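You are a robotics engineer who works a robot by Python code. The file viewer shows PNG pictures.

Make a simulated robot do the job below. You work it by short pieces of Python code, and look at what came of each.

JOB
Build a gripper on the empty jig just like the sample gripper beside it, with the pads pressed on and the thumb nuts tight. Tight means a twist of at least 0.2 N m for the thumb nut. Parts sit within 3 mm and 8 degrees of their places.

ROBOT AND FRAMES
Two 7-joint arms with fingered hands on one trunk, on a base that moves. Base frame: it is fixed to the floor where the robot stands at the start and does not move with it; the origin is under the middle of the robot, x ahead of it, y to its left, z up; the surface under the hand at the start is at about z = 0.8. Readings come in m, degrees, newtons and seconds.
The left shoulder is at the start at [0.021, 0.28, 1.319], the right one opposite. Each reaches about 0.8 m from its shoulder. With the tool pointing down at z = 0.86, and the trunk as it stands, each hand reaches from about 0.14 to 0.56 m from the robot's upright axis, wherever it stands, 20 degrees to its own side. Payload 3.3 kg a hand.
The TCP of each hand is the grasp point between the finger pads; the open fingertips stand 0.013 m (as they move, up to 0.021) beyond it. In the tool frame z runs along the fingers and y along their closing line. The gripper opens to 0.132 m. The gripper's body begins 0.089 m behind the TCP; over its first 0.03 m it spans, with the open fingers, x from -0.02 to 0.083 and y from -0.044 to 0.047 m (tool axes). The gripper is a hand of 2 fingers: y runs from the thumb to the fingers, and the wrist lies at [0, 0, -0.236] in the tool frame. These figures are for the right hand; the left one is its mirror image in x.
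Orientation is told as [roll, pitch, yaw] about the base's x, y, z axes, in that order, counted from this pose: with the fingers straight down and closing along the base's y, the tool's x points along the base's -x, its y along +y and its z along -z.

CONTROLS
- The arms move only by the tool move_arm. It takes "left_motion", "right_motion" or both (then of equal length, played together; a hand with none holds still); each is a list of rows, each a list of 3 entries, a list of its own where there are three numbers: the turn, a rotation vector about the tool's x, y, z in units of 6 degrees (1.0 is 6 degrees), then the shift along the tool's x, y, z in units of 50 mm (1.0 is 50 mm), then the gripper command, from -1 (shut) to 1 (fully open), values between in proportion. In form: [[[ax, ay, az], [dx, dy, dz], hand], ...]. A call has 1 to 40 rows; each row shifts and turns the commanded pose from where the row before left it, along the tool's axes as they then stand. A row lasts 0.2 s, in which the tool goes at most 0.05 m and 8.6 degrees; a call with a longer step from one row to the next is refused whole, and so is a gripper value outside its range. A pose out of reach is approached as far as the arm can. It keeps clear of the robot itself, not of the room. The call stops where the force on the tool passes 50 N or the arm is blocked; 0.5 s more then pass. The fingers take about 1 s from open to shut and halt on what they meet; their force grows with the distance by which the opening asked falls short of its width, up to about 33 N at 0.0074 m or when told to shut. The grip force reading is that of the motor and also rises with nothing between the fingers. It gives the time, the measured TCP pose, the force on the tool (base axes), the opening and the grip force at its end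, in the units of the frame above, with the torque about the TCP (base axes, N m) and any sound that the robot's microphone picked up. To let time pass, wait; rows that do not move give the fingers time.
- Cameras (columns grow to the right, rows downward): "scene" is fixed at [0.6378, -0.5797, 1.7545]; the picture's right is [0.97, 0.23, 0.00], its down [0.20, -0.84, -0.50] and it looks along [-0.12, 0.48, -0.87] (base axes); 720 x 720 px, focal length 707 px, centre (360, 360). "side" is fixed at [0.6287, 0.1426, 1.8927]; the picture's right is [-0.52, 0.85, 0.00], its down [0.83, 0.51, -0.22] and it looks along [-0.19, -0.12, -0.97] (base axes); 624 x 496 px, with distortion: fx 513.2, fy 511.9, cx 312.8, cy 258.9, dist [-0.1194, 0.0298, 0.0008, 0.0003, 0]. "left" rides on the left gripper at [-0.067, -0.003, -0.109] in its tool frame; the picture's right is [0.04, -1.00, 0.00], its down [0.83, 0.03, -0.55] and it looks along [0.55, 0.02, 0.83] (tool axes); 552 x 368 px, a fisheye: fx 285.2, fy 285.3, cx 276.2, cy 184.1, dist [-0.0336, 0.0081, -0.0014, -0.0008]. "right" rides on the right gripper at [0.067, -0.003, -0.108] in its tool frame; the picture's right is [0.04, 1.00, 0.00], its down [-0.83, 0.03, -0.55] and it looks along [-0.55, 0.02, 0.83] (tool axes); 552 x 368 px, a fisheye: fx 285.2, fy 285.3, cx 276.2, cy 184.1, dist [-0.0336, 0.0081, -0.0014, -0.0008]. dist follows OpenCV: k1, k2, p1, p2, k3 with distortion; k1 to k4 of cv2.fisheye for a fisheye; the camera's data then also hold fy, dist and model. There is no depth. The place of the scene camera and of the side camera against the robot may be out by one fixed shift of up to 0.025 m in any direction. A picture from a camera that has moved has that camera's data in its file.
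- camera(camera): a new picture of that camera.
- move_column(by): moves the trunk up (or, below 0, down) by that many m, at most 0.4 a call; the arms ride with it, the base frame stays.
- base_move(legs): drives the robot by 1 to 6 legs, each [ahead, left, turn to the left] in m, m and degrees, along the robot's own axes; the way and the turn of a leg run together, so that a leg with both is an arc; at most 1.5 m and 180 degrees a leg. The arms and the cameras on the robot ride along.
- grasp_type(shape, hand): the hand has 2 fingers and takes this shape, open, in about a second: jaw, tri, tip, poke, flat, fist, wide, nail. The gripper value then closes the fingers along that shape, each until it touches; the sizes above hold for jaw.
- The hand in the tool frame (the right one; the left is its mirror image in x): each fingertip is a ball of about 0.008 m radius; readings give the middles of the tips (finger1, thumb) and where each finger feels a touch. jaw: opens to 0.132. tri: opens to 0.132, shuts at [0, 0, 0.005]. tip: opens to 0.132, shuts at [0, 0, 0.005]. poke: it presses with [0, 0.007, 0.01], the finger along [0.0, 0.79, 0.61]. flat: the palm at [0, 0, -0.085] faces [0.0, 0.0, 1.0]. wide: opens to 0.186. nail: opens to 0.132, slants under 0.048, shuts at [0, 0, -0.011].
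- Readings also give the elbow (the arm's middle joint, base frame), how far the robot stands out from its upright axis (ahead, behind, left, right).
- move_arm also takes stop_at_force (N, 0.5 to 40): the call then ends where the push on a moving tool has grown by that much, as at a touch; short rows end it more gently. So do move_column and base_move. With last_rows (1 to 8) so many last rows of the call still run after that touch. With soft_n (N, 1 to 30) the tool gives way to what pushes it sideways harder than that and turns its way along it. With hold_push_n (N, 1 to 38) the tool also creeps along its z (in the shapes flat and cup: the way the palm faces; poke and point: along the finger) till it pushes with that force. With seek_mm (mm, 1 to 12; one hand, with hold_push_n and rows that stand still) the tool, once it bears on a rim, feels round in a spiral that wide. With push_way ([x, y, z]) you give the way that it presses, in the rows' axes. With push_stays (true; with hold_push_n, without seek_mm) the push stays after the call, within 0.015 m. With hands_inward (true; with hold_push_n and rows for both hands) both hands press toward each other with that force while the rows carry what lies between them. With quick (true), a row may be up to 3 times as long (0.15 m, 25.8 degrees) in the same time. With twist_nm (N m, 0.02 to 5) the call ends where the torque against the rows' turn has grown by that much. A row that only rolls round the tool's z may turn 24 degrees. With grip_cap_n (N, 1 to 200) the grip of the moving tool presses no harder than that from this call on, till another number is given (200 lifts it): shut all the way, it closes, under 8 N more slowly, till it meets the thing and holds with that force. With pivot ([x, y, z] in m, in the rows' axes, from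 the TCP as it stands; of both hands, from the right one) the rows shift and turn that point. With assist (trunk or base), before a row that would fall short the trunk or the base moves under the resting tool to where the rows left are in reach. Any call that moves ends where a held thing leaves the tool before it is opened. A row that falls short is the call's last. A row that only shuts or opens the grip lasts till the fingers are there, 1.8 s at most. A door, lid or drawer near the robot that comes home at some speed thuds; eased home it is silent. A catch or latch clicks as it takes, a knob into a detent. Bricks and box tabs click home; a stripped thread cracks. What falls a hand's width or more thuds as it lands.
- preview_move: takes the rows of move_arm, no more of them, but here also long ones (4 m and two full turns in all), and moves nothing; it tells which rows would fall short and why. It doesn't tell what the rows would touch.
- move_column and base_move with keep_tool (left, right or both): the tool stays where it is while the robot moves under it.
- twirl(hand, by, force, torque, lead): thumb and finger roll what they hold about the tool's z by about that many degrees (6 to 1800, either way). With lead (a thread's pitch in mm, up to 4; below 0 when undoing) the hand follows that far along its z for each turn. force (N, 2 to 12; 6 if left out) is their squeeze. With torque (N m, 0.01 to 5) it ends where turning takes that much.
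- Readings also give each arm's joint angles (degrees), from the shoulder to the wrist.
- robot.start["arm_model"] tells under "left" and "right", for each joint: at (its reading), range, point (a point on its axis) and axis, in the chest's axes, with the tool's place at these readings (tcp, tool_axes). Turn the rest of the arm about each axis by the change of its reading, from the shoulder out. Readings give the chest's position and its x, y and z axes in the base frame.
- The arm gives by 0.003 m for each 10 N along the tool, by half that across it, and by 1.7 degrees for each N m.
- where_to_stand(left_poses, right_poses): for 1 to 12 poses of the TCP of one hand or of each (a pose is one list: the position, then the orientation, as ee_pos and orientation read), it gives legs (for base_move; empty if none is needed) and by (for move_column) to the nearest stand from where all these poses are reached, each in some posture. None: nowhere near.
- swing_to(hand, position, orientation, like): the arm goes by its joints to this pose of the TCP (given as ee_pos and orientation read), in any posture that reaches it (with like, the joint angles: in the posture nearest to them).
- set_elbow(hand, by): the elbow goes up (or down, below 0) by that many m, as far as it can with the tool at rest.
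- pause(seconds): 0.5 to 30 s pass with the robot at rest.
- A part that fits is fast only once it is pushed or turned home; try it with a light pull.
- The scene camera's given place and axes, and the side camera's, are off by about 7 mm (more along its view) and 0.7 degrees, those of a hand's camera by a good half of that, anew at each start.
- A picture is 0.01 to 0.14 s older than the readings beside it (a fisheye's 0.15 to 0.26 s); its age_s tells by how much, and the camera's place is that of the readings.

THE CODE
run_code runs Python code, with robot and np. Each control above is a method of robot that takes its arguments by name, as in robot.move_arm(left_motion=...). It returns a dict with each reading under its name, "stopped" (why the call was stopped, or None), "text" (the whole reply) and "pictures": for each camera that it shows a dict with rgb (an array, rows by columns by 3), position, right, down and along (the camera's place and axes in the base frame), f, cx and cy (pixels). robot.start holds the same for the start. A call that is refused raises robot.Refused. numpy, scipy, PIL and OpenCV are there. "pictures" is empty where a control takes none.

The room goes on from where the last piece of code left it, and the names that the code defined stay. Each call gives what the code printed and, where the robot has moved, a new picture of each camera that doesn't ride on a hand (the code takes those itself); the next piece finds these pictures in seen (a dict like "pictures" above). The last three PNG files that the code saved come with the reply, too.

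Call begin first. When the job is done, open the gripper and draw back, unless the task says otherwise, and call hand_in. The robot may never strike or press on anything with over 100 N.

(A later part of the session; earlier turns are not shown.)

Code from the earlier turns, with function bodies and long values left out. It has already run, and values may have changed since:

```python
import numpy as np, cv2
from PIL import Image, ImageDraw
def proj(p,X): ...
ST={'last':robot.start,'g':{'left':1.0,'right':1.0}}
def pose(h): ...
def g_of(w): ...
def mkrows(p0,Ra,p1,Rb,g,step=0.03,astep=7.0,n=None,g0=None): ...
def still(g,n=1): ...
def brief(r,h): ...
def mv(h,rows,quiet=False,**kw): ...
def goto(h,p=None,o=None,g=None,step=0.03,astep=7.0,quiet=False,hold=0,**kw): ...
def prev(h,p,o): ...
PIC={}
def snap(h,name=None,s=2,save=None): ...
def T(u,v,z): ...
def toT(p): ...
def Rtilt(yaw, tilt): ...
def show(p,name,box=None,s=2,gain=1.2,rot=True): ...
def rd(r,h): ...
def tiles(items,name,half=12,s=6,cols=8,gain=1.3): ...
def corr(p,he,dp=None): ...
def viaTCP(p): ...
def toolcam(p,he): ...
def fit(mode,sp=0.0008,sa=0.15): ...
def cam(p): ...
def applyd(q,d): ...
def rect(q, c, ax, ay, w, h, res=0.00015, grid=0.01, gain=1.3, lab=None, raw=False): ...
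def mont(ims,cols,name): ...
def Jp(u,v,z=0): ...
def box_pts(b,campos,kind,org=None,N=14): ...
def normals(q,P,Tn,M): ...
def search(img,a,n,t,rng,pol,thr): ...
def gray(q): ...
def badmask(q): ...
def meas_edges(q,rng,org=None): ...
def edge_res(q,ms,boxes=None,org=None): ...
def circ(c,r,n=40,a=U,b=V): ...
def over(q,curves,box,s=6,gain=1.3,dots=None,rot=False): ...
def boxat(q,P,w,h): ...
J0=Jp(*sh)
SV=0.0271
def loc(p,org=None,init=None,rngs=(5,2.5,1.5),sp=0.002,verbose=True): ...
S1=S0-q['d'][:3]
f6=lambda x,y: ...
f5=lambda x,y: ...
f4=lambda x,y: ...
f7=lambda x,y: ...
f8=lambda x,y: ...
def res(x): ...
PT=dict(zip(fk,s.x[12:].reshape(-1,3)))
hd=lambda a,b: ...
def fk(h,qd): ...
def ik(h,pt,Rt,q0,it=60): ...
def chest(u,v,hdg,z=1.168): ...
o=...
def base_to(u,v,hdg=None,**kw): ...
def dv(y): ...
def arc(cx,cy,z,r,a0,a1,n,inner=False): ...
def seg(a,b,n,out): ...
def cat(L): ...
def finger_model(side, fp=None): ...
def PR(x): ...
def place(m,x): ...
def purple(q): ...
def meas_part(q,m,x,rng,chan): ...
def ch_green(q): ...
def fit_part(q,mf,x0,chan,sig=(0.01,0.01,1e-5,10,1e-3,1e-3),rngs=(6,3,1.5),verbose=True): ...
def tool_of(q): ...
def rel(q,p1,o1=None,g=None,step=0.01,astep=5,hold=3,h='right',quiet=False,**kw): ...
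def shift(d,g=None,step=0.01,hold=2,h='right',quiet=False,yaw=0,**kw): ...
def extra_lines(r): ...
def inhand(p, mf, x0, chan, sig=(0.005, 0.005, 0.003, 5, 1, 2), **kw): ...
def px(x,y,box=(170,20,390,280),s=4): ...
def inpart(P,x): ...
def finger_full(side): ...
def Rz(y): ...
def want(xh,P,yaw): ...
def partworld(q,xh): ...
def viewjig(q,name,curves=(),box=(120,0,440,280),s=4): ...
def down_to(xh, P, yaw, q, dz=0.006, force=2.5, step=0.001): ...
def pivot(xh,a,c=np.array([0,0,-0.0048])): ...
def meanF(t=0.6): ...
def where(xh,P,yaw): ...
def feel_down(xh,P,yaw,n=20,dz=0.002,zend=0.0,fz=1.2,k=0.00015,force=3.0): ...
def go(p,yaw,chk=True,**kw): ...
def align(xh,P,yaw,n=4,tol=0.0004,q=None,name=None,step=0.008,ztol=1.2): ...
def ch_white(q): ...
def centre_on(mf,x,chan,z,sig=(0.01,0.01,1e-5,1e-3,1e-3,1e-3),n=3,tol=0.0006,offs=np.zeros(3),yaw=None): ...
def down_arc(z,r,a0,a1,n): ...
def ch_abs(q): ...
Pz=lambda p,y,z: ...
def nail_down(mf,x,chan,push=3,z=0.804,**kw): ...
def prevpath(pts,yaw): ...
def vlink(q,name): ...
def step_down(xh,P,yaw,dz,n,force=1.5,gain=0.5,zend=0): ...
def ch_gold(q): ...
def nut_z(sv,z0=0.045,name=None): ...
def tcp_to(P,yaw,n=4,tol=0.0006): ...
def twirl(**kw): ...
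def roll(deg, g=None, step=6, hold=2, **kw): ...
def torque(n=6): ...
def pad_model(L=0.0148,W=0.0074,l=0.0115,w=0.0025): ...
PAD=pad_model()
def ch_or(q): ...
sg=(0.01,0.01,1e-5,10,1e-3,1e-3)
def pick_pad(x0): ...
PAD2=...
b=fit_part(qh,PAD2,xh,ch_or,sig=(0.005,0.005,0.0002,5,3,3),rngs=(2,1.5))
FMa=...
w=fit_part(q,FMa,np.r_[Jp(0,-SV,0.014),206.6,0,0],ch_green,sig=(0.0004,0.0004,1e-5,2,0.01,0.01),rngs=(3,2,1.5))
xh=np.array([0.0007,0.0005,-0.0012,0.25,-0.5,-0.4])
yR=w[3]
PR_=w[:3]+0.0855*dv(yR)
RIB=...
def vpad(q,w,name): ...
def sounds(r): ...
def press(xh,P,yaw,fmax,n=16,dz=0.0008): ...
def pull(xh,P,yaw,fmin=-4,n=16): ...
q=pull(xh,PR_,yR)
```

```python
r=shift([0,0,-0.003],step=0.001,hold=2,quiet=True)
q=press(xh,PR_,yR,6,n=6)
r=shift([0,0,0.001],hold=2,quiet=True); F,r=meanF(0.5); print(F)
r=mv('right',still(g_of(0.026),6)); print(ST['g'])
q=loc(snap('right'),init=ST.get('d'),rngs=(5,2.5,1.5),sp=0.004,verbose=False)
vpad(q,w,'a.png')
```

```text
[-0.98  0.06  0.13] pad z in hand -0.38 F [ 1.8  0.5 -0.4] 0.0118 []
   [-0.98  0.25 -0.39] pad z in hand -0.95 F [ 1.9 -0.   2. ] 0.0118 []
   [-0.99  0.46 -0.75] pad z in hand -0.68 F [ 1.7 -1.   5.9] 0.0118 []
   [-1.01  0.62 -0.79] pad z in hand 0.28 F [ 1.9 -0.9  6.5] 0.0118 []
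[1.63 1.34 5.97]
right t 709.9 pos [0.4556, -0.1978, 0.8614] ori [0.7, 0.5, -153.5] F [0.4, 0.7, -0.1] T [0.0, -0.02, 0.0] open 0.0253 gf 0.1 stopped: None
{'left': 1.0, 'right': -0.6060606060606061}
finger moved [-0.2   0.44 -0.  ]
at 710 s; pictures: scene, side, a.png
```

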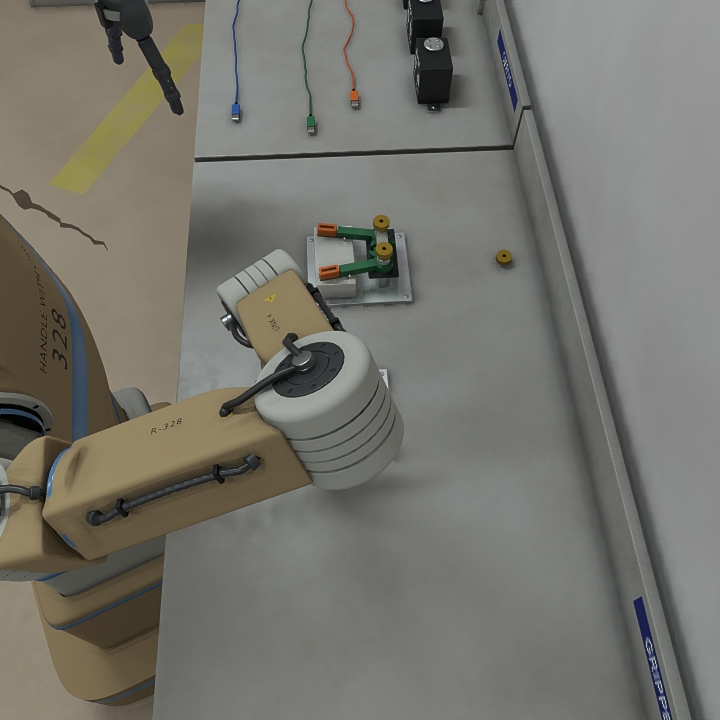

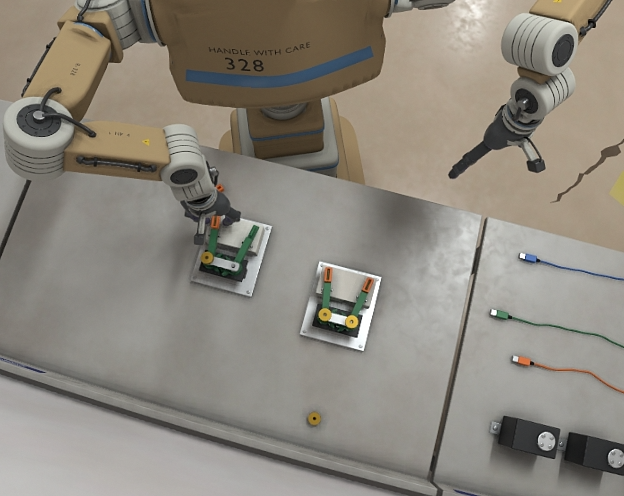

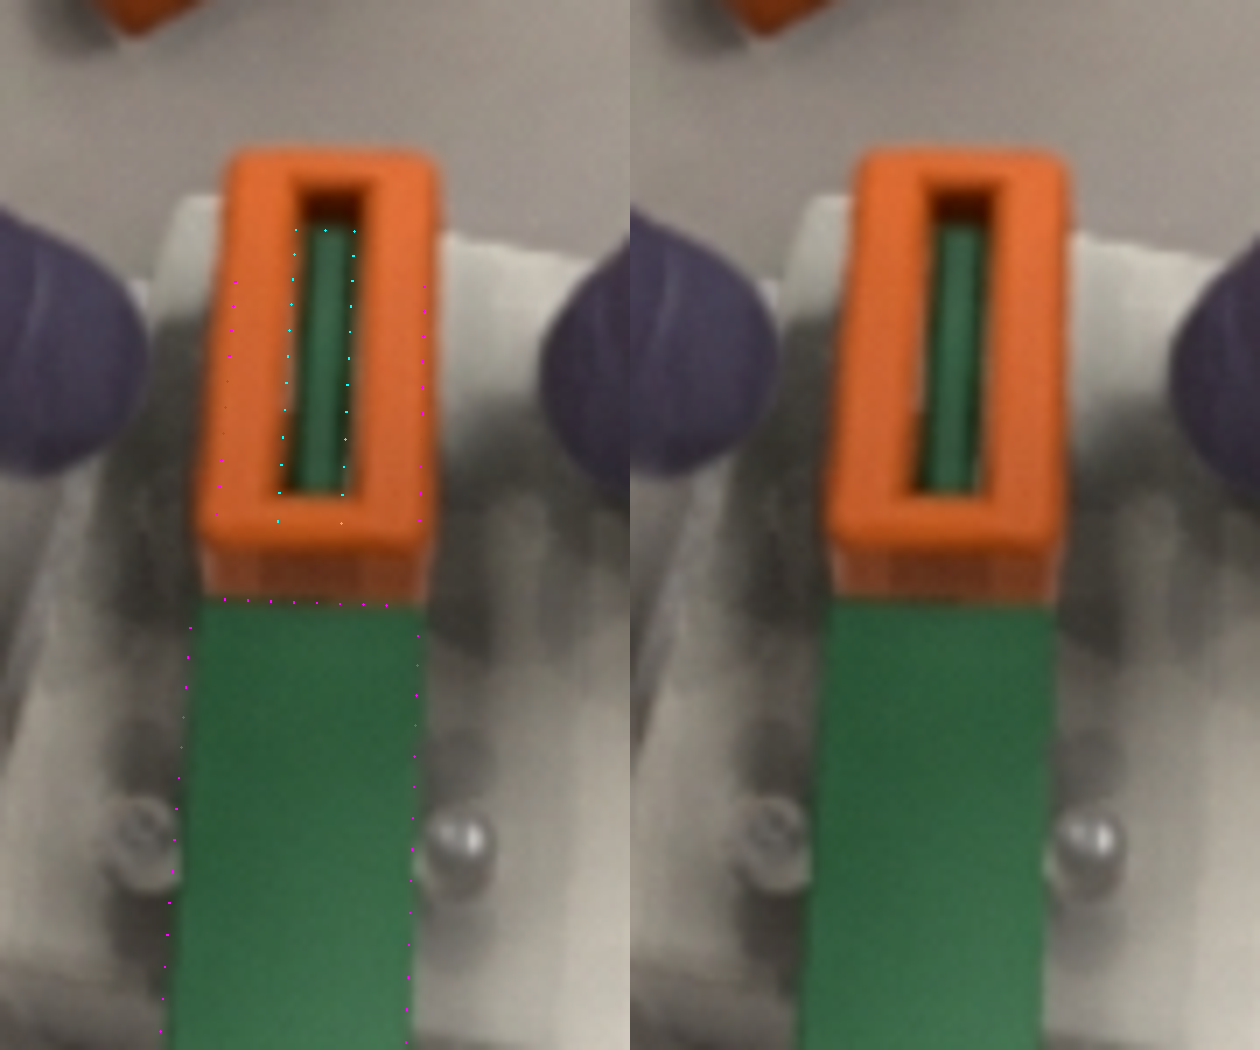

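```python
r=shift([0,0,0.045],step=0.01,hold=3)
qa=loc(snap('right'),init=ST.get('d'),rngs=(5,2.5,1.5),sp=0.004,verbose=True)
pa,Ra_=pose('right'); print(pa,S1,J0,toT(S1-J0))
print(prev('right',pa+(S1-J0)+[0,0,0.03],[0,0,206.7]))
print(prev('right',np.array([0.3878,-0.2535,0.85]),[0,0,155]))
```

```text
right t 711.6 pos [0.4566, -0.1974, 0.9067] ori [0.7, 0.5, -153.5] F [0.1, 0.5, -0.9] T [-0.03, 0.0, 0.0] open 0.0253 gf 0.1 stopped: None
loc d mm [1.12 1.07 0.8 ] deg [ 0.03  0.04 -0.17] n 58 inl 57 med 0.12
[ 0.4566 -0.1974  0.9067] [0.4997 0.1282 0.8469] [ 0.5264 -0.1335  0.8445] [0.051  0.258  0.0024]
right hand would fall short: row 5, 6 (row 5: the arm would meet the robot's body; short by 0.03 m and 0.0 degrees; no clear posture reaches the last pose from here; it does with the base 0.071 m ahead and 0.071 to the left; it does with the tool turned by [13.0, 7.0, 0.0] degrees about the base axes; with assist the robot looks for a place from which the rows are in reach)
right fingertips at the last pose, as now bent (base frame): [[0.441, 0.045, 0.932], [0.422, 0.083, 0.932]]
every row is in reach
right fingertips at the last pose, as now bent (base frame): [[0.38, -0.273, 0.843], [0.397, -0.235, 0.843]]
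at 712 s; pictures: scene, side
```

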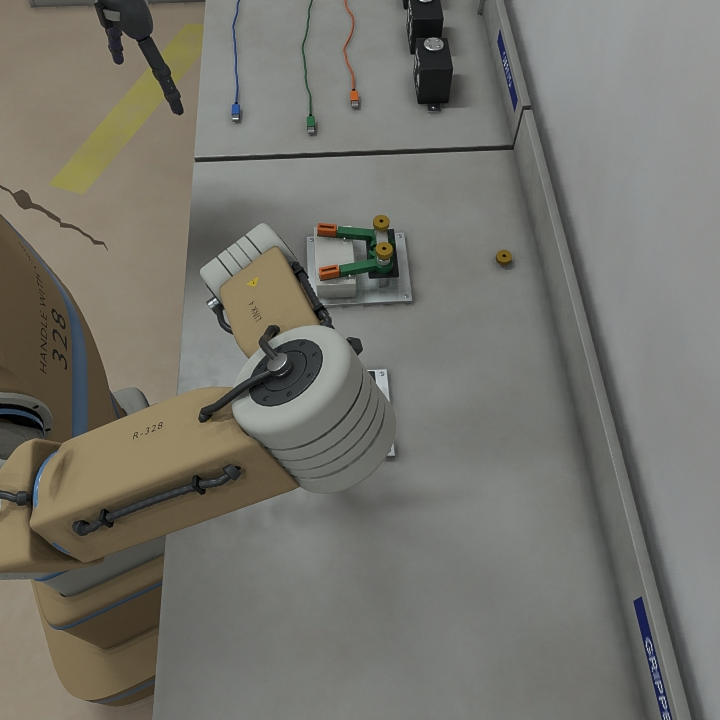

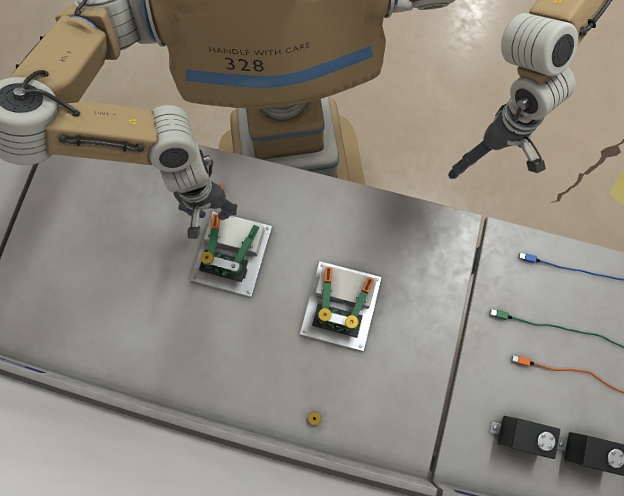

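```python
qa_R=qa
r=go(np.array([0.3878,-0.2535,0.905]),155)
r=go(np.array([0.3878,-0.2535,0.852]),155,hold=3)
q=cam(snap('right')); x0=np.array([0.3878,-0.2535,0.8138,155,0,0]); print(sg)
xp=fit_part(q,PAD,x0,ch_or,sig=sg,rngs=(8,4,1.5))
over(q,[place(PAD,xp)[0]],(180,60,380,260),4,rot=True,gain=1.2).save('a.png')
```

```text
right t 713.7 pos [0.3873, -0.2512, 0.904] ori [0.0, 0.4, 154.9] F [0.4, 0.0, 0.0] T [-0.04, -0.02, 0.0] open 0.0253 gf 0.1 stopped: None
   joints [128.2, 16.3, -117.7, 144.4, -53.5, 8.1, 7.0]
right t 714.8 pos [0.388, -0.2557, 0.8517] ori [0.0, -0.2, 154.8] F [0.8, -0.5, 0.3] T [0.0, 0.0, -0.02] open 0.0253 gf 0.0 stopped: None
   joints [118.1, 13.5, -123.9, 141.9, -53.3, -3.7, 4.3]
(0.01, 0.01, 1e-05, 10, 0.001, 0.001)
part [ 386.23 -254.03  813.8 ] [156.58  -0.    -0.  ] n 50 of 74 med 0.17
at 715 s; pictures: scene, side, a.png
```

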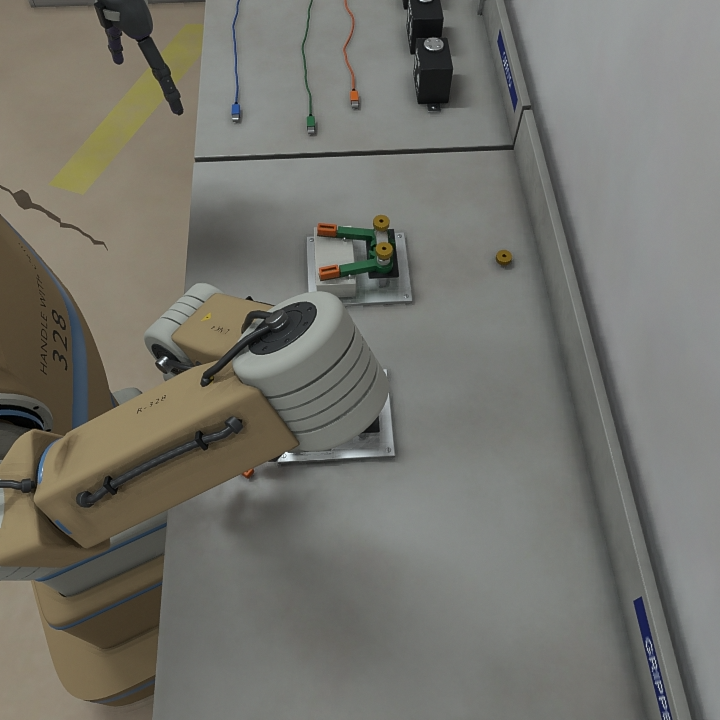

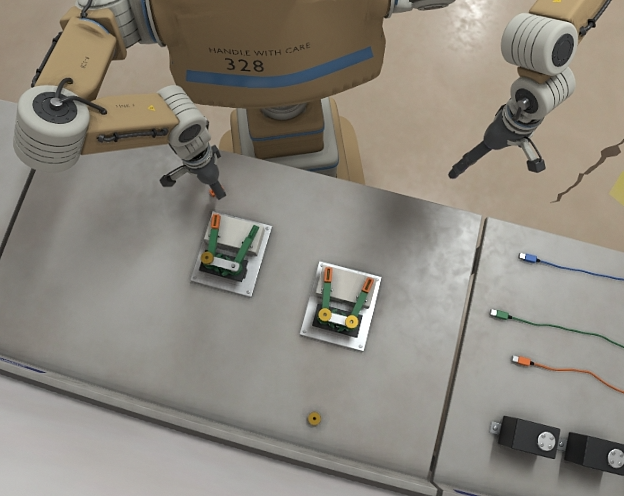

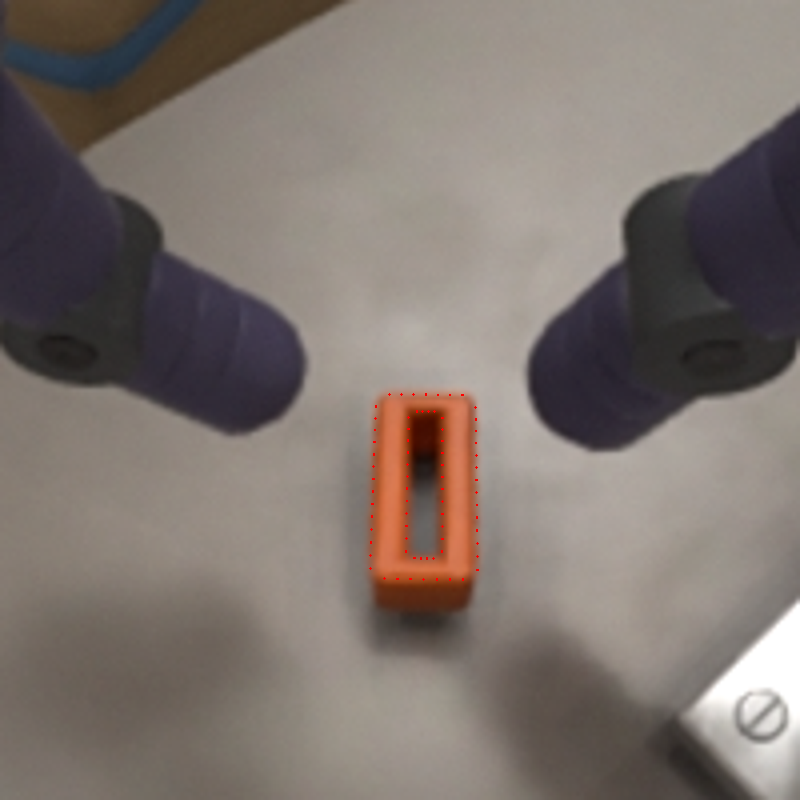

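```python
xe,xh,qe,qh=pick_pad(xp)
print(xe,xh)
```

```text
part [ 386.24 -254.02  813.8 ] [156.56  -0.    -0.  ] n 50 of 74 med 0.18
   to go [ -0.04   1.82 -19.66] yaw 156.5
   to go [-0.78  0.25 -0.48] yaw 156.8
   to go [ -0.78   0.26 -17.18] yaw 156.9
   to go [ 1.97 -0.12  0.9 ] yaw 156.8
   to go [-0.31 -0.35 -0.26] yaw 156.9
tcp [ 0.3869 -0.2529  0.8156]
part [ 0.    0.45 -1.76] [ 0.52 -0.   -0.  ] n 62 of 74 med 0.37
part [ 0.22  0.45 -2.16] [ 0.49 -0.   -0.  ] n 62 of 74 med 0.34
right t 721.1 pos [0.3874, -0.2529, 0.8159] ori [0.3, -0.2, 156.4] F [0.3, 0.5, 0.5] T [0.0, -0.03, -0.02] open 0.0119 gf 17.9 stopped: None
   | right_mean force: [0.0, 0.11, -0.1]
   | right_fingertips: [[-0.0003, 0.0149, 0.0039], [-0.0006, -0.0113, 0.0045]]
   | right_touch: [[0.0, 0.0091, 0.0039], [-0.0001, -0.0065, 0.0039]]
right t 722.4 pos [0.3892, -0.2528, 0.838] ori [0.3, -0.2, 156.4] F [-0.3, 0.6, 0.0] T [0.02, 0.03, 0.0] open 0.0119 gf 18.6 stopped: None
   | right_mean force: [-0.18, 0.08, 0.27]
   | right_fingertips: [[-0.0003, 0.0149, 0.0039], [-0.0006, -0.0113, 0.0045]]
   | right_touch: [[-0.0001, 0.009, 0.004], [0.0, -0.0057, 0.0033]]
part [ 0.75  1.19 -1.83] [ 0.46 -3.03 -2.45] n 45 of 74 med 0.17
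[ 0.      0.0005 -0.0018  0.5164 -0.     -0.    ] [ 0.0007  0.0012 -0.0018  0.4571 -3.0252 -2.4492]
at 722 s; pictures: scene, side, a.png
```

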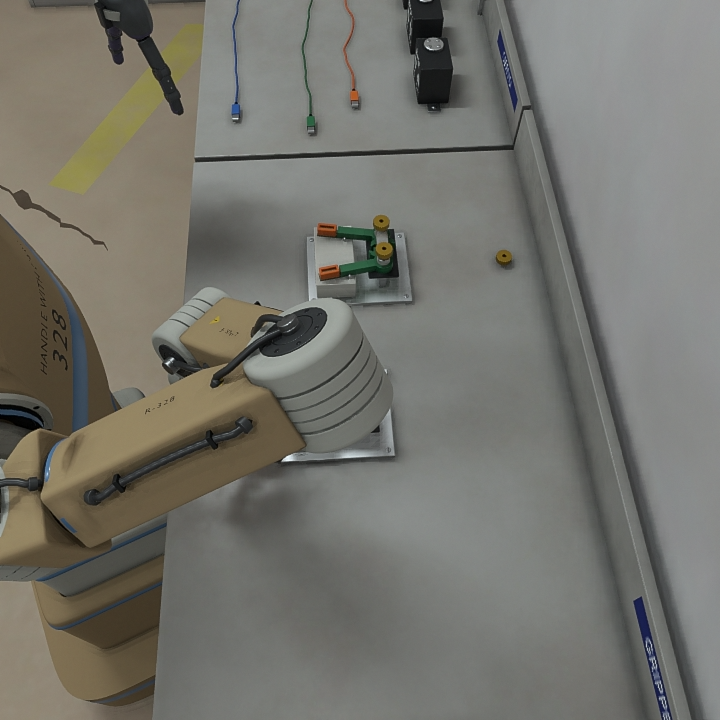

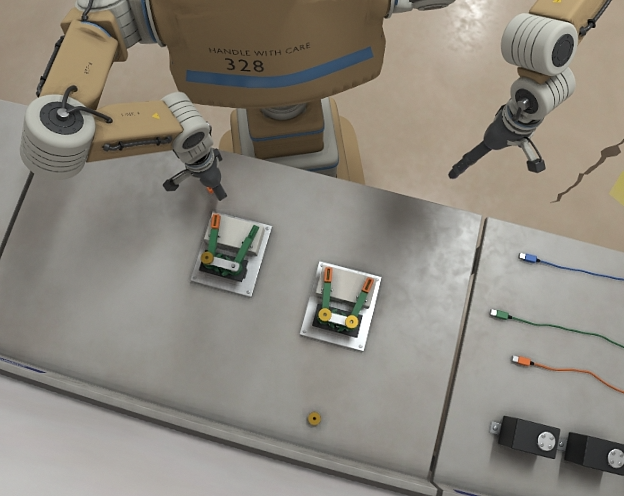

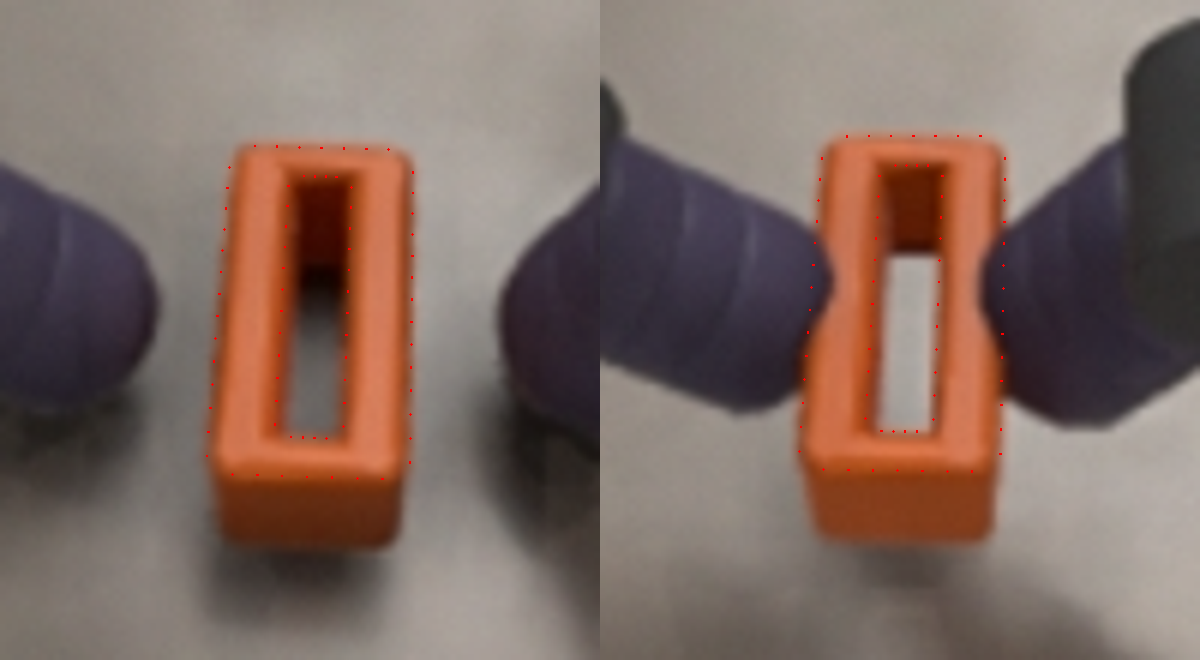

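```python
s2=(0.005,0.005,0.0003,5,3,3)
a=fit_part(qe,PAD2,xe,ch_or,sig=s2,rngs=(4,2,1.5))
b=fit_part(qh,PAD2,xh,ch_or,sig=s2,rngs=(4,2,1.5))
xh=xe+(b-a); print(xh)
r=shift([0,0,0.9-pose('right')[0][2]],step=0.015,hold=1,quiet=True)
PL_=Jp(0,SV,0.017)+0.0855*dv(187.1)
r=go(np.r_[PL_[:2],0.9],187.1,hold=3)
q=loc(snap('right'),init=ST.get('d'),rngs=(6,3,1.5),sp=0.004); ST['d']=q['d']
w=fit_part(q,FMa,np.r_[Jp(0,SV,0.014),187.1,0,0],ch_green,sig=(0.0004,0.0004,1e-5,2,0.01,0.01))
print(toT(w[:3]-Jp(0,SV,0.014))*1000)
mont([over(qh,[place(PAD2,b)[0]],(230,110,330,220),6,rot=True,gain=1.2),over(q,[(place(FMa,w)[0],2),(place(RIB,w)[0],1)],(225,50,335,200),6,rot=True,gain=1.3)],2,'a.png')
```

```text
part [ 0.2   0.47 -2.25] [ 0.41  0.02 -1.04] n 99 of 112 med 0.36
part [ 0.6   1.17 -1.67] [ 0.63  0.07 -2.36] n 83 of 112 med 0.32
[ 0.0004  0.0012 -0.0012  0.7373  0.0511 -1.3177]
right t 725.6 pos [0.4337, -0.1194, 0.9018] ori [-0.6, 0.1, -173.2] F [0.1, 0.8, -0.5] T [0.02, 0.0, 0.02] open 0.0119 gf 18.1 stopped: None
   joints [122.7, 4.4, -121.9, 107.2, -53.4, 20.8, -46.2]
loc d mm [ 1.37 -0.24 -0.93] deg [ 0.01  0.02 -0.07] n 37 inl 37 med 0.12
part [ 518.53 -108.14  858.5 ] [187.14  -0.     0.  ] n 55 of 76 med 0.3
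[-0.1354 -0.5885 -0.0005]
at 726 s; pictures: scene, side, a.png
```

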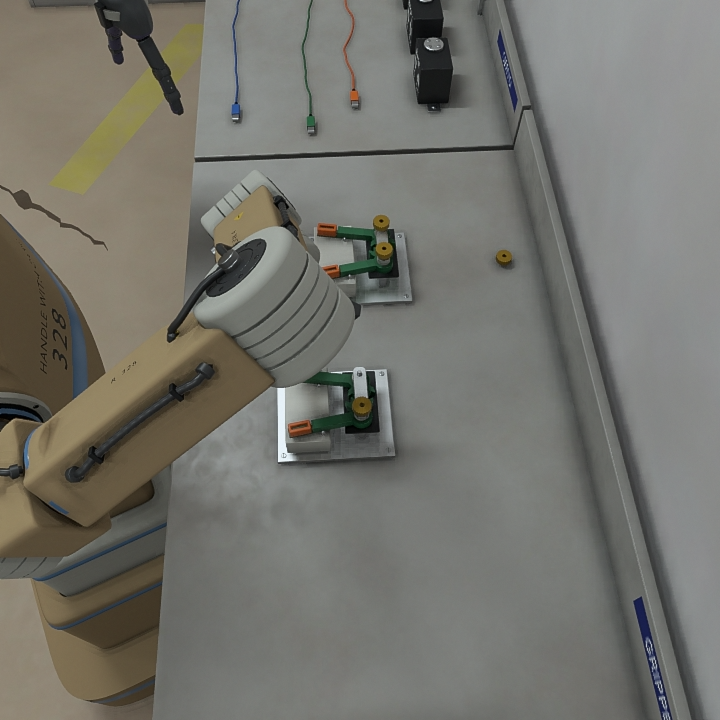

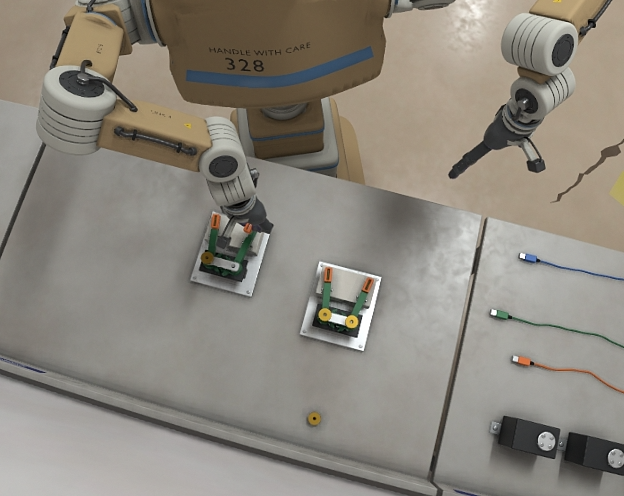

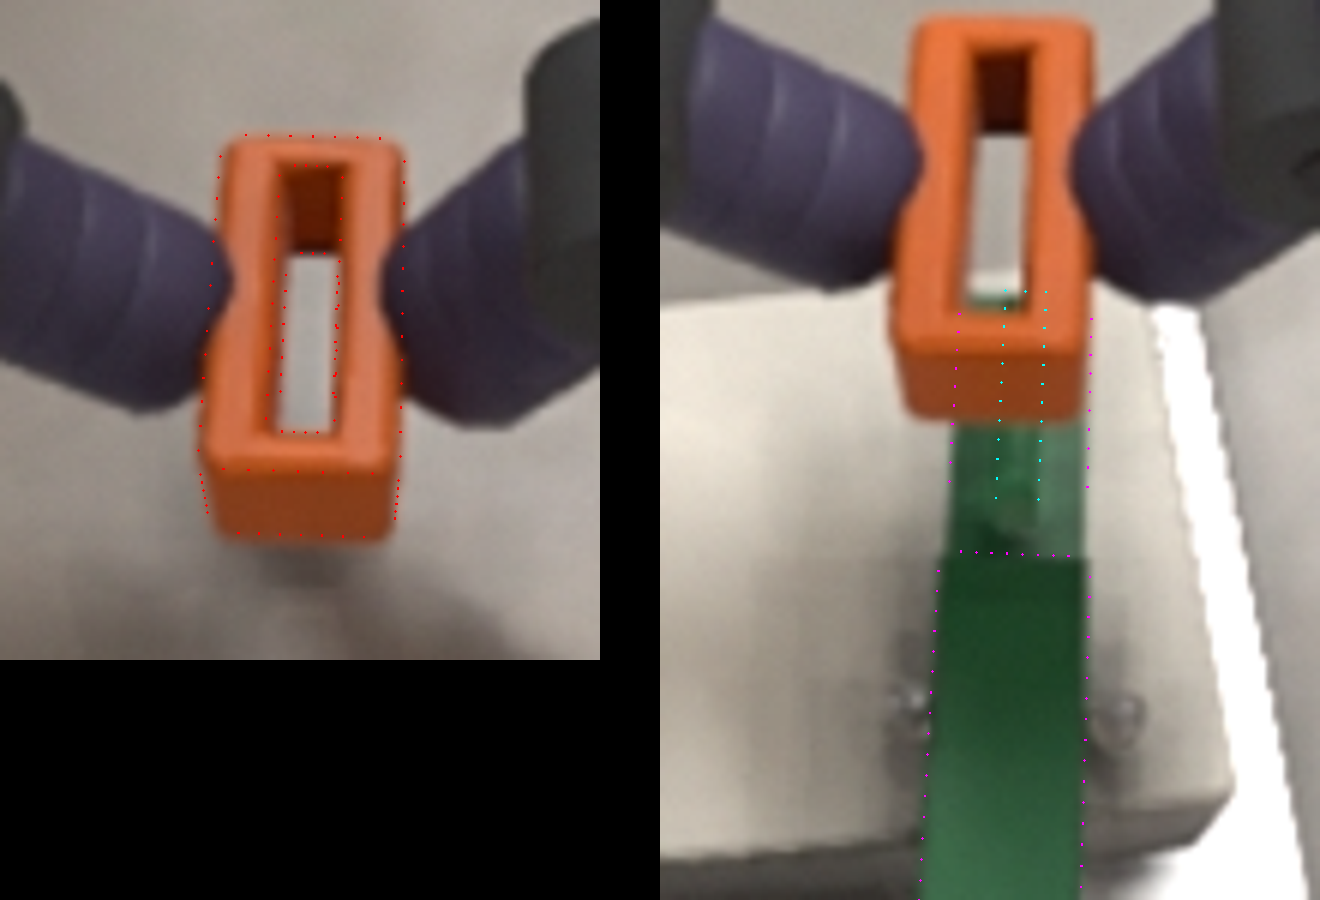

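```python
PL_=w[:3]+0.0855*dv(w[3]); PL_[2]=J0[2]+0.017; yL=w[3]
q=align(xh,PL_+[0,0,0.018],yL,n=3,tol=0.0005)
w2=fit_part(q,FMa,np.r_[Jp(0,SV,0.014),187.1,0,0],ch_green,sig=(0.001,0.001,1e-5,2,0.01,0.01),rngs=(4,2,1.5))
print(toT(w2[:3]-Jp(0,SV,0.014))*1000, toT(w2[:3]+0.0855*dv(w2[3])-PL_)*1000)
vpad(q,w2,'a.png'); viewjig(q,'b.png',box=(60,0,500,300),s=3)
```

```text
err u,v,z mm [-0.9  -2.26 19.87] yaw,roll,pitch 0.46 [-0.46 -1.22]
   err u,v,z mm [0.58 0.5  0.79] yaw,roll,pitch 0.16 [0.21 0.09]
   err u,v,z mm [-0.35  0.46  0.28] yaw,roll,pitch 0.19 [0.29 0.13]
   err u,v,z mm [-0.35  0.49  0.3 ] yaw,roll,pitch 0.18 [0.29 0.13]
part [ 518.55 -108.08  858.5 ] [187.17  -0.     0.  ] n 48 of 76 med 0.18
[-0.1006 -0.54   -0.0005] [ 0.0266  0.0012 -3.0005]
finger moved [-0.  0. -0.]
at 729 s; pictures: scene, side, a.png, b.png
```

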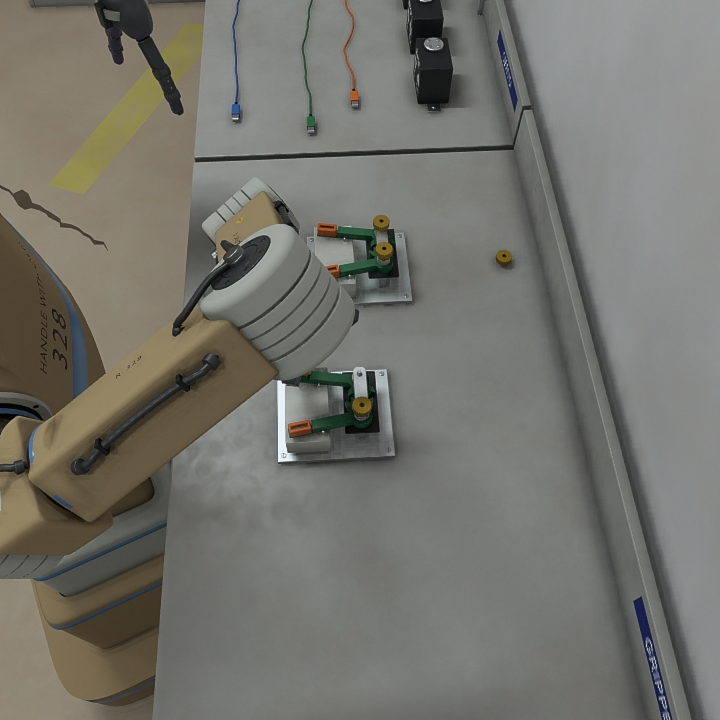

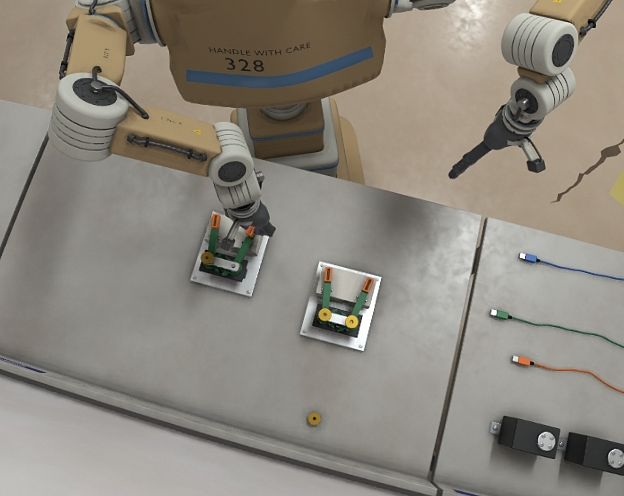

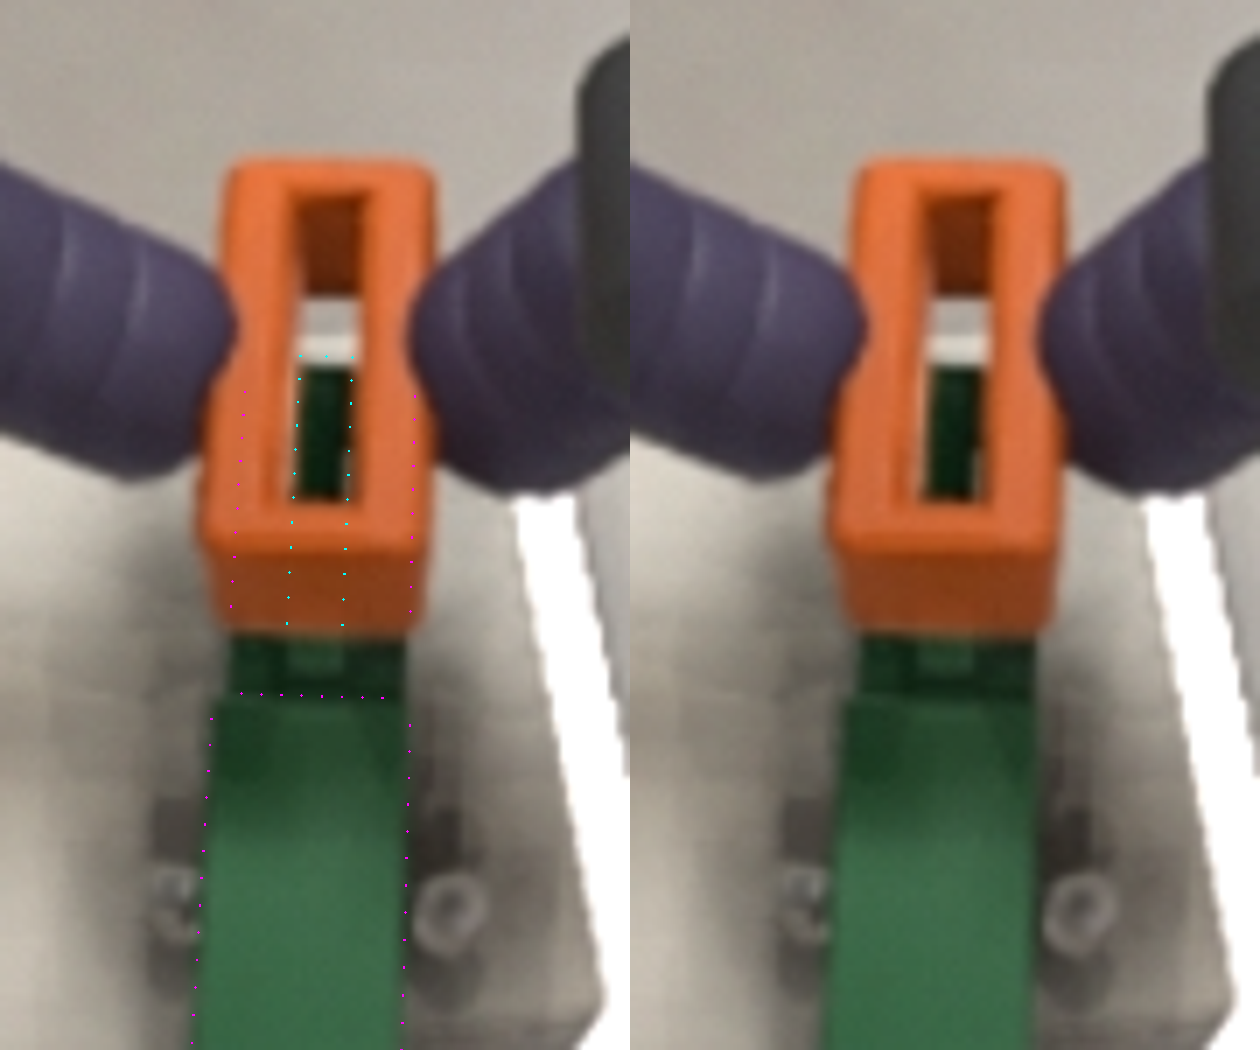

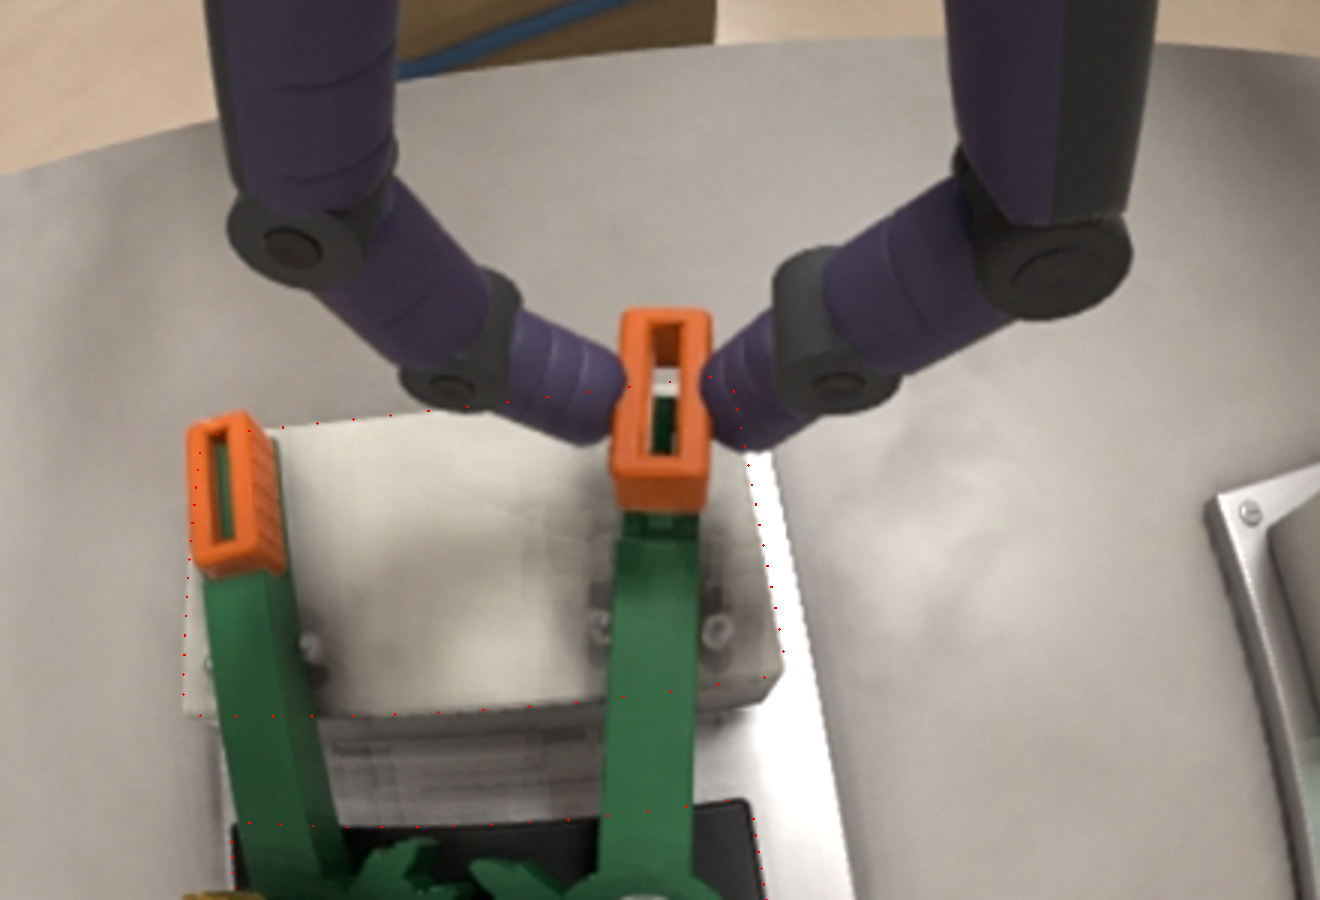

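```python
print(list(PIC.keys())); print(PT)
def crops(P,half=0.028,size=240,minpx=14,keys=None):
    out=[]
    for k,p in PIC.items():
        if keys and k not in keys: continue
        try: q=cam(p)
        except Exception as e: continue
        d=P-q['position']; 
        if d@q['along']<0.03: continue
        uv=proj(q,P[None])[0]; h=half/np.linalg.norm(d)*q['f']
        H,W=q['rgb'].shape[:2]
        if h<minpx or not(10<uv[0]<W-10 and 10<uv[1]<H-10): continue
        im=Image.fromarray(q['rgb']).crop((int(uv[0]-h),int(uv[1]-h),int(uv[0]+h),int(uv[1]+h))).resize((size,size),Image.BICUBIC)
        az=np.degrees(np.arctan2(-d[1],-d[0])); el=np.degrees(np.arcsin(-d[2]/np.linalg.norm(d)))
        ImageDraw.Draw(im).text((2,2),'%s az%.0f el%.0f d%.2f'%(k,az,el,np.linalg.norm(d)),fill=(0,0,255))
        out.append((im,az,el,np.linalg.norm(d)))
    return out
from PIL import Image,ImageDraw
o=crops(np.array([0.3865,-0.2535,0.807])); print(len(o))
o=sorted(o,key=lambda t:t[3])[:30]
mont([t[0] for t in o],6,'a.png')
```

```text
['r1', 'l1', 'r2', 'j1', 'c0', 'c1', 'c2', 'c3', 'c5', 'c6', 'c7', 'k1', 'f1a', 'f1b', 'f1c', 'f1d', 'f1e', 'f1f', 'f1g', 'f1h', 'f1i', 'f1j', 'f2a', 'f2e', 'f2g', 'f2h', 'f2j', 'sa0', 'sa1', 'sa2', 'sa3', 'sa4', 'sa5', 'sa6', 'sb0', 'sb5', 'sb6', 'l0', 'l1_', 'l2', 'l3', 'l5', 'n0', 'n1', 'n2', 'n3', 'p0', 'p3']
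{'nutA': array([ 0.6524, -0.0601,  0.8141]), 'lh1': array([ 0.7143, -0.0244,  0.8066]), 'lh2': array([ 0.7478, -0.0666,  0.8053]), 'spA': array([ 0.7991, -0.1103,  0.8067]), 'f1hub': array([ 0.7366, -0.2401,  0.8123]), 'f2hub': array([ 0.6551, -0.4252,  0.8106]), 'f1tip': array([ 0.8234, -0.1859,  0.7993]), 'f2tip': array([ 0.7   , -0.3336,  0.7987]), 'padA': array([ 0.3878, -0.2535,  0.8096]), 'padB': array([ 0.4573, -0.2764,  0.8102]), 'spB': array([0.3574, 0.2317, 0.8114]), 'nutB': array([0.6908, 0.1939, 0.8166]), 'snL': array([0.4909, 0.1549, 0.8909]), 'snR': array([0.5068, 0.103 , 0.8908])}
Traceback (most recent call last):
  File "code102", line 19, in <module>
    o=crops(np.array([0.3865,-0.2535,0.807])); print(len(o))
  File "code102", line 12, in crops
    if h<minpx or not(10<uv[0]<W-10 and 10<uv[1]<H-10): continue
                         ~~^^^
IndexError: invalid index to scalar variable.
at 729 s; pictures: none, as the robot has not moved
```

```python
def crops(P,half=0.028,size=240,minpx=14,keys=None):
    out=[]
    for k,p in PIC.items():
        if keys and k not in keys: continue
        try: q=cam(p)
        except Exception as e: continue
        d=P-q['position']; 
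        if d@q['along']<0.03: continue
        uv=np.ravel(proj(q,P[None])); h=half/np.linalg.norm(d)*285
        H,W=q['rgb'].shape[:2]
        if h<minpx or not(10<uv[0]<W-10 and 10<uv[1]<H-10): continue
        im=Image.fromarray(q['rgb']).crop((int(uv[0]-h),int(uv[1]-h),int(uv[0]+h),int(uv[1]+h))).resize((size,size),Image.BICUBIC)
        az=np.degrees(np.arctan2(-d[1],-d[0])); el=np.degrees(np.arcsin(-d[2]/np.linalg.norm(d)))
        ImageDraw.Draw(im).text((2,2),'%s az%.0f el%.0f d%.2f'%(k,az,el,np.linalg.norm(d)),fill=(0,0,255))
        out.append((im,az,el,np.linalg.norm(d)))
    return out
o=crops(np.array([0.3865,-0.2535,0.807])); print(len(o))
o=sorted(o,key=lambda t:t[3])[:24]
mont([t[0] for t in o],6,'a.png')
o=crops(np.array([0.4573, -0.2764,0.807])); print(len(o))
o=sorted(o,key=lambda t:t[3])[:24]
mont([t[0] for t in o],6,'b.png')
sp=S1-J0
o=crops(PR_+sp-[0,0,0.007],size=300)+crops(PL_+sp-[0,0,0.007],size=300); print(len(o))
o=sorted(o,key=lambda t:t[3])[:15]
mont([t[0] for t in o],5,'c.png')
```

```text
19
19
40
at 729 s; pictures: a.png, b.png, c.png
```

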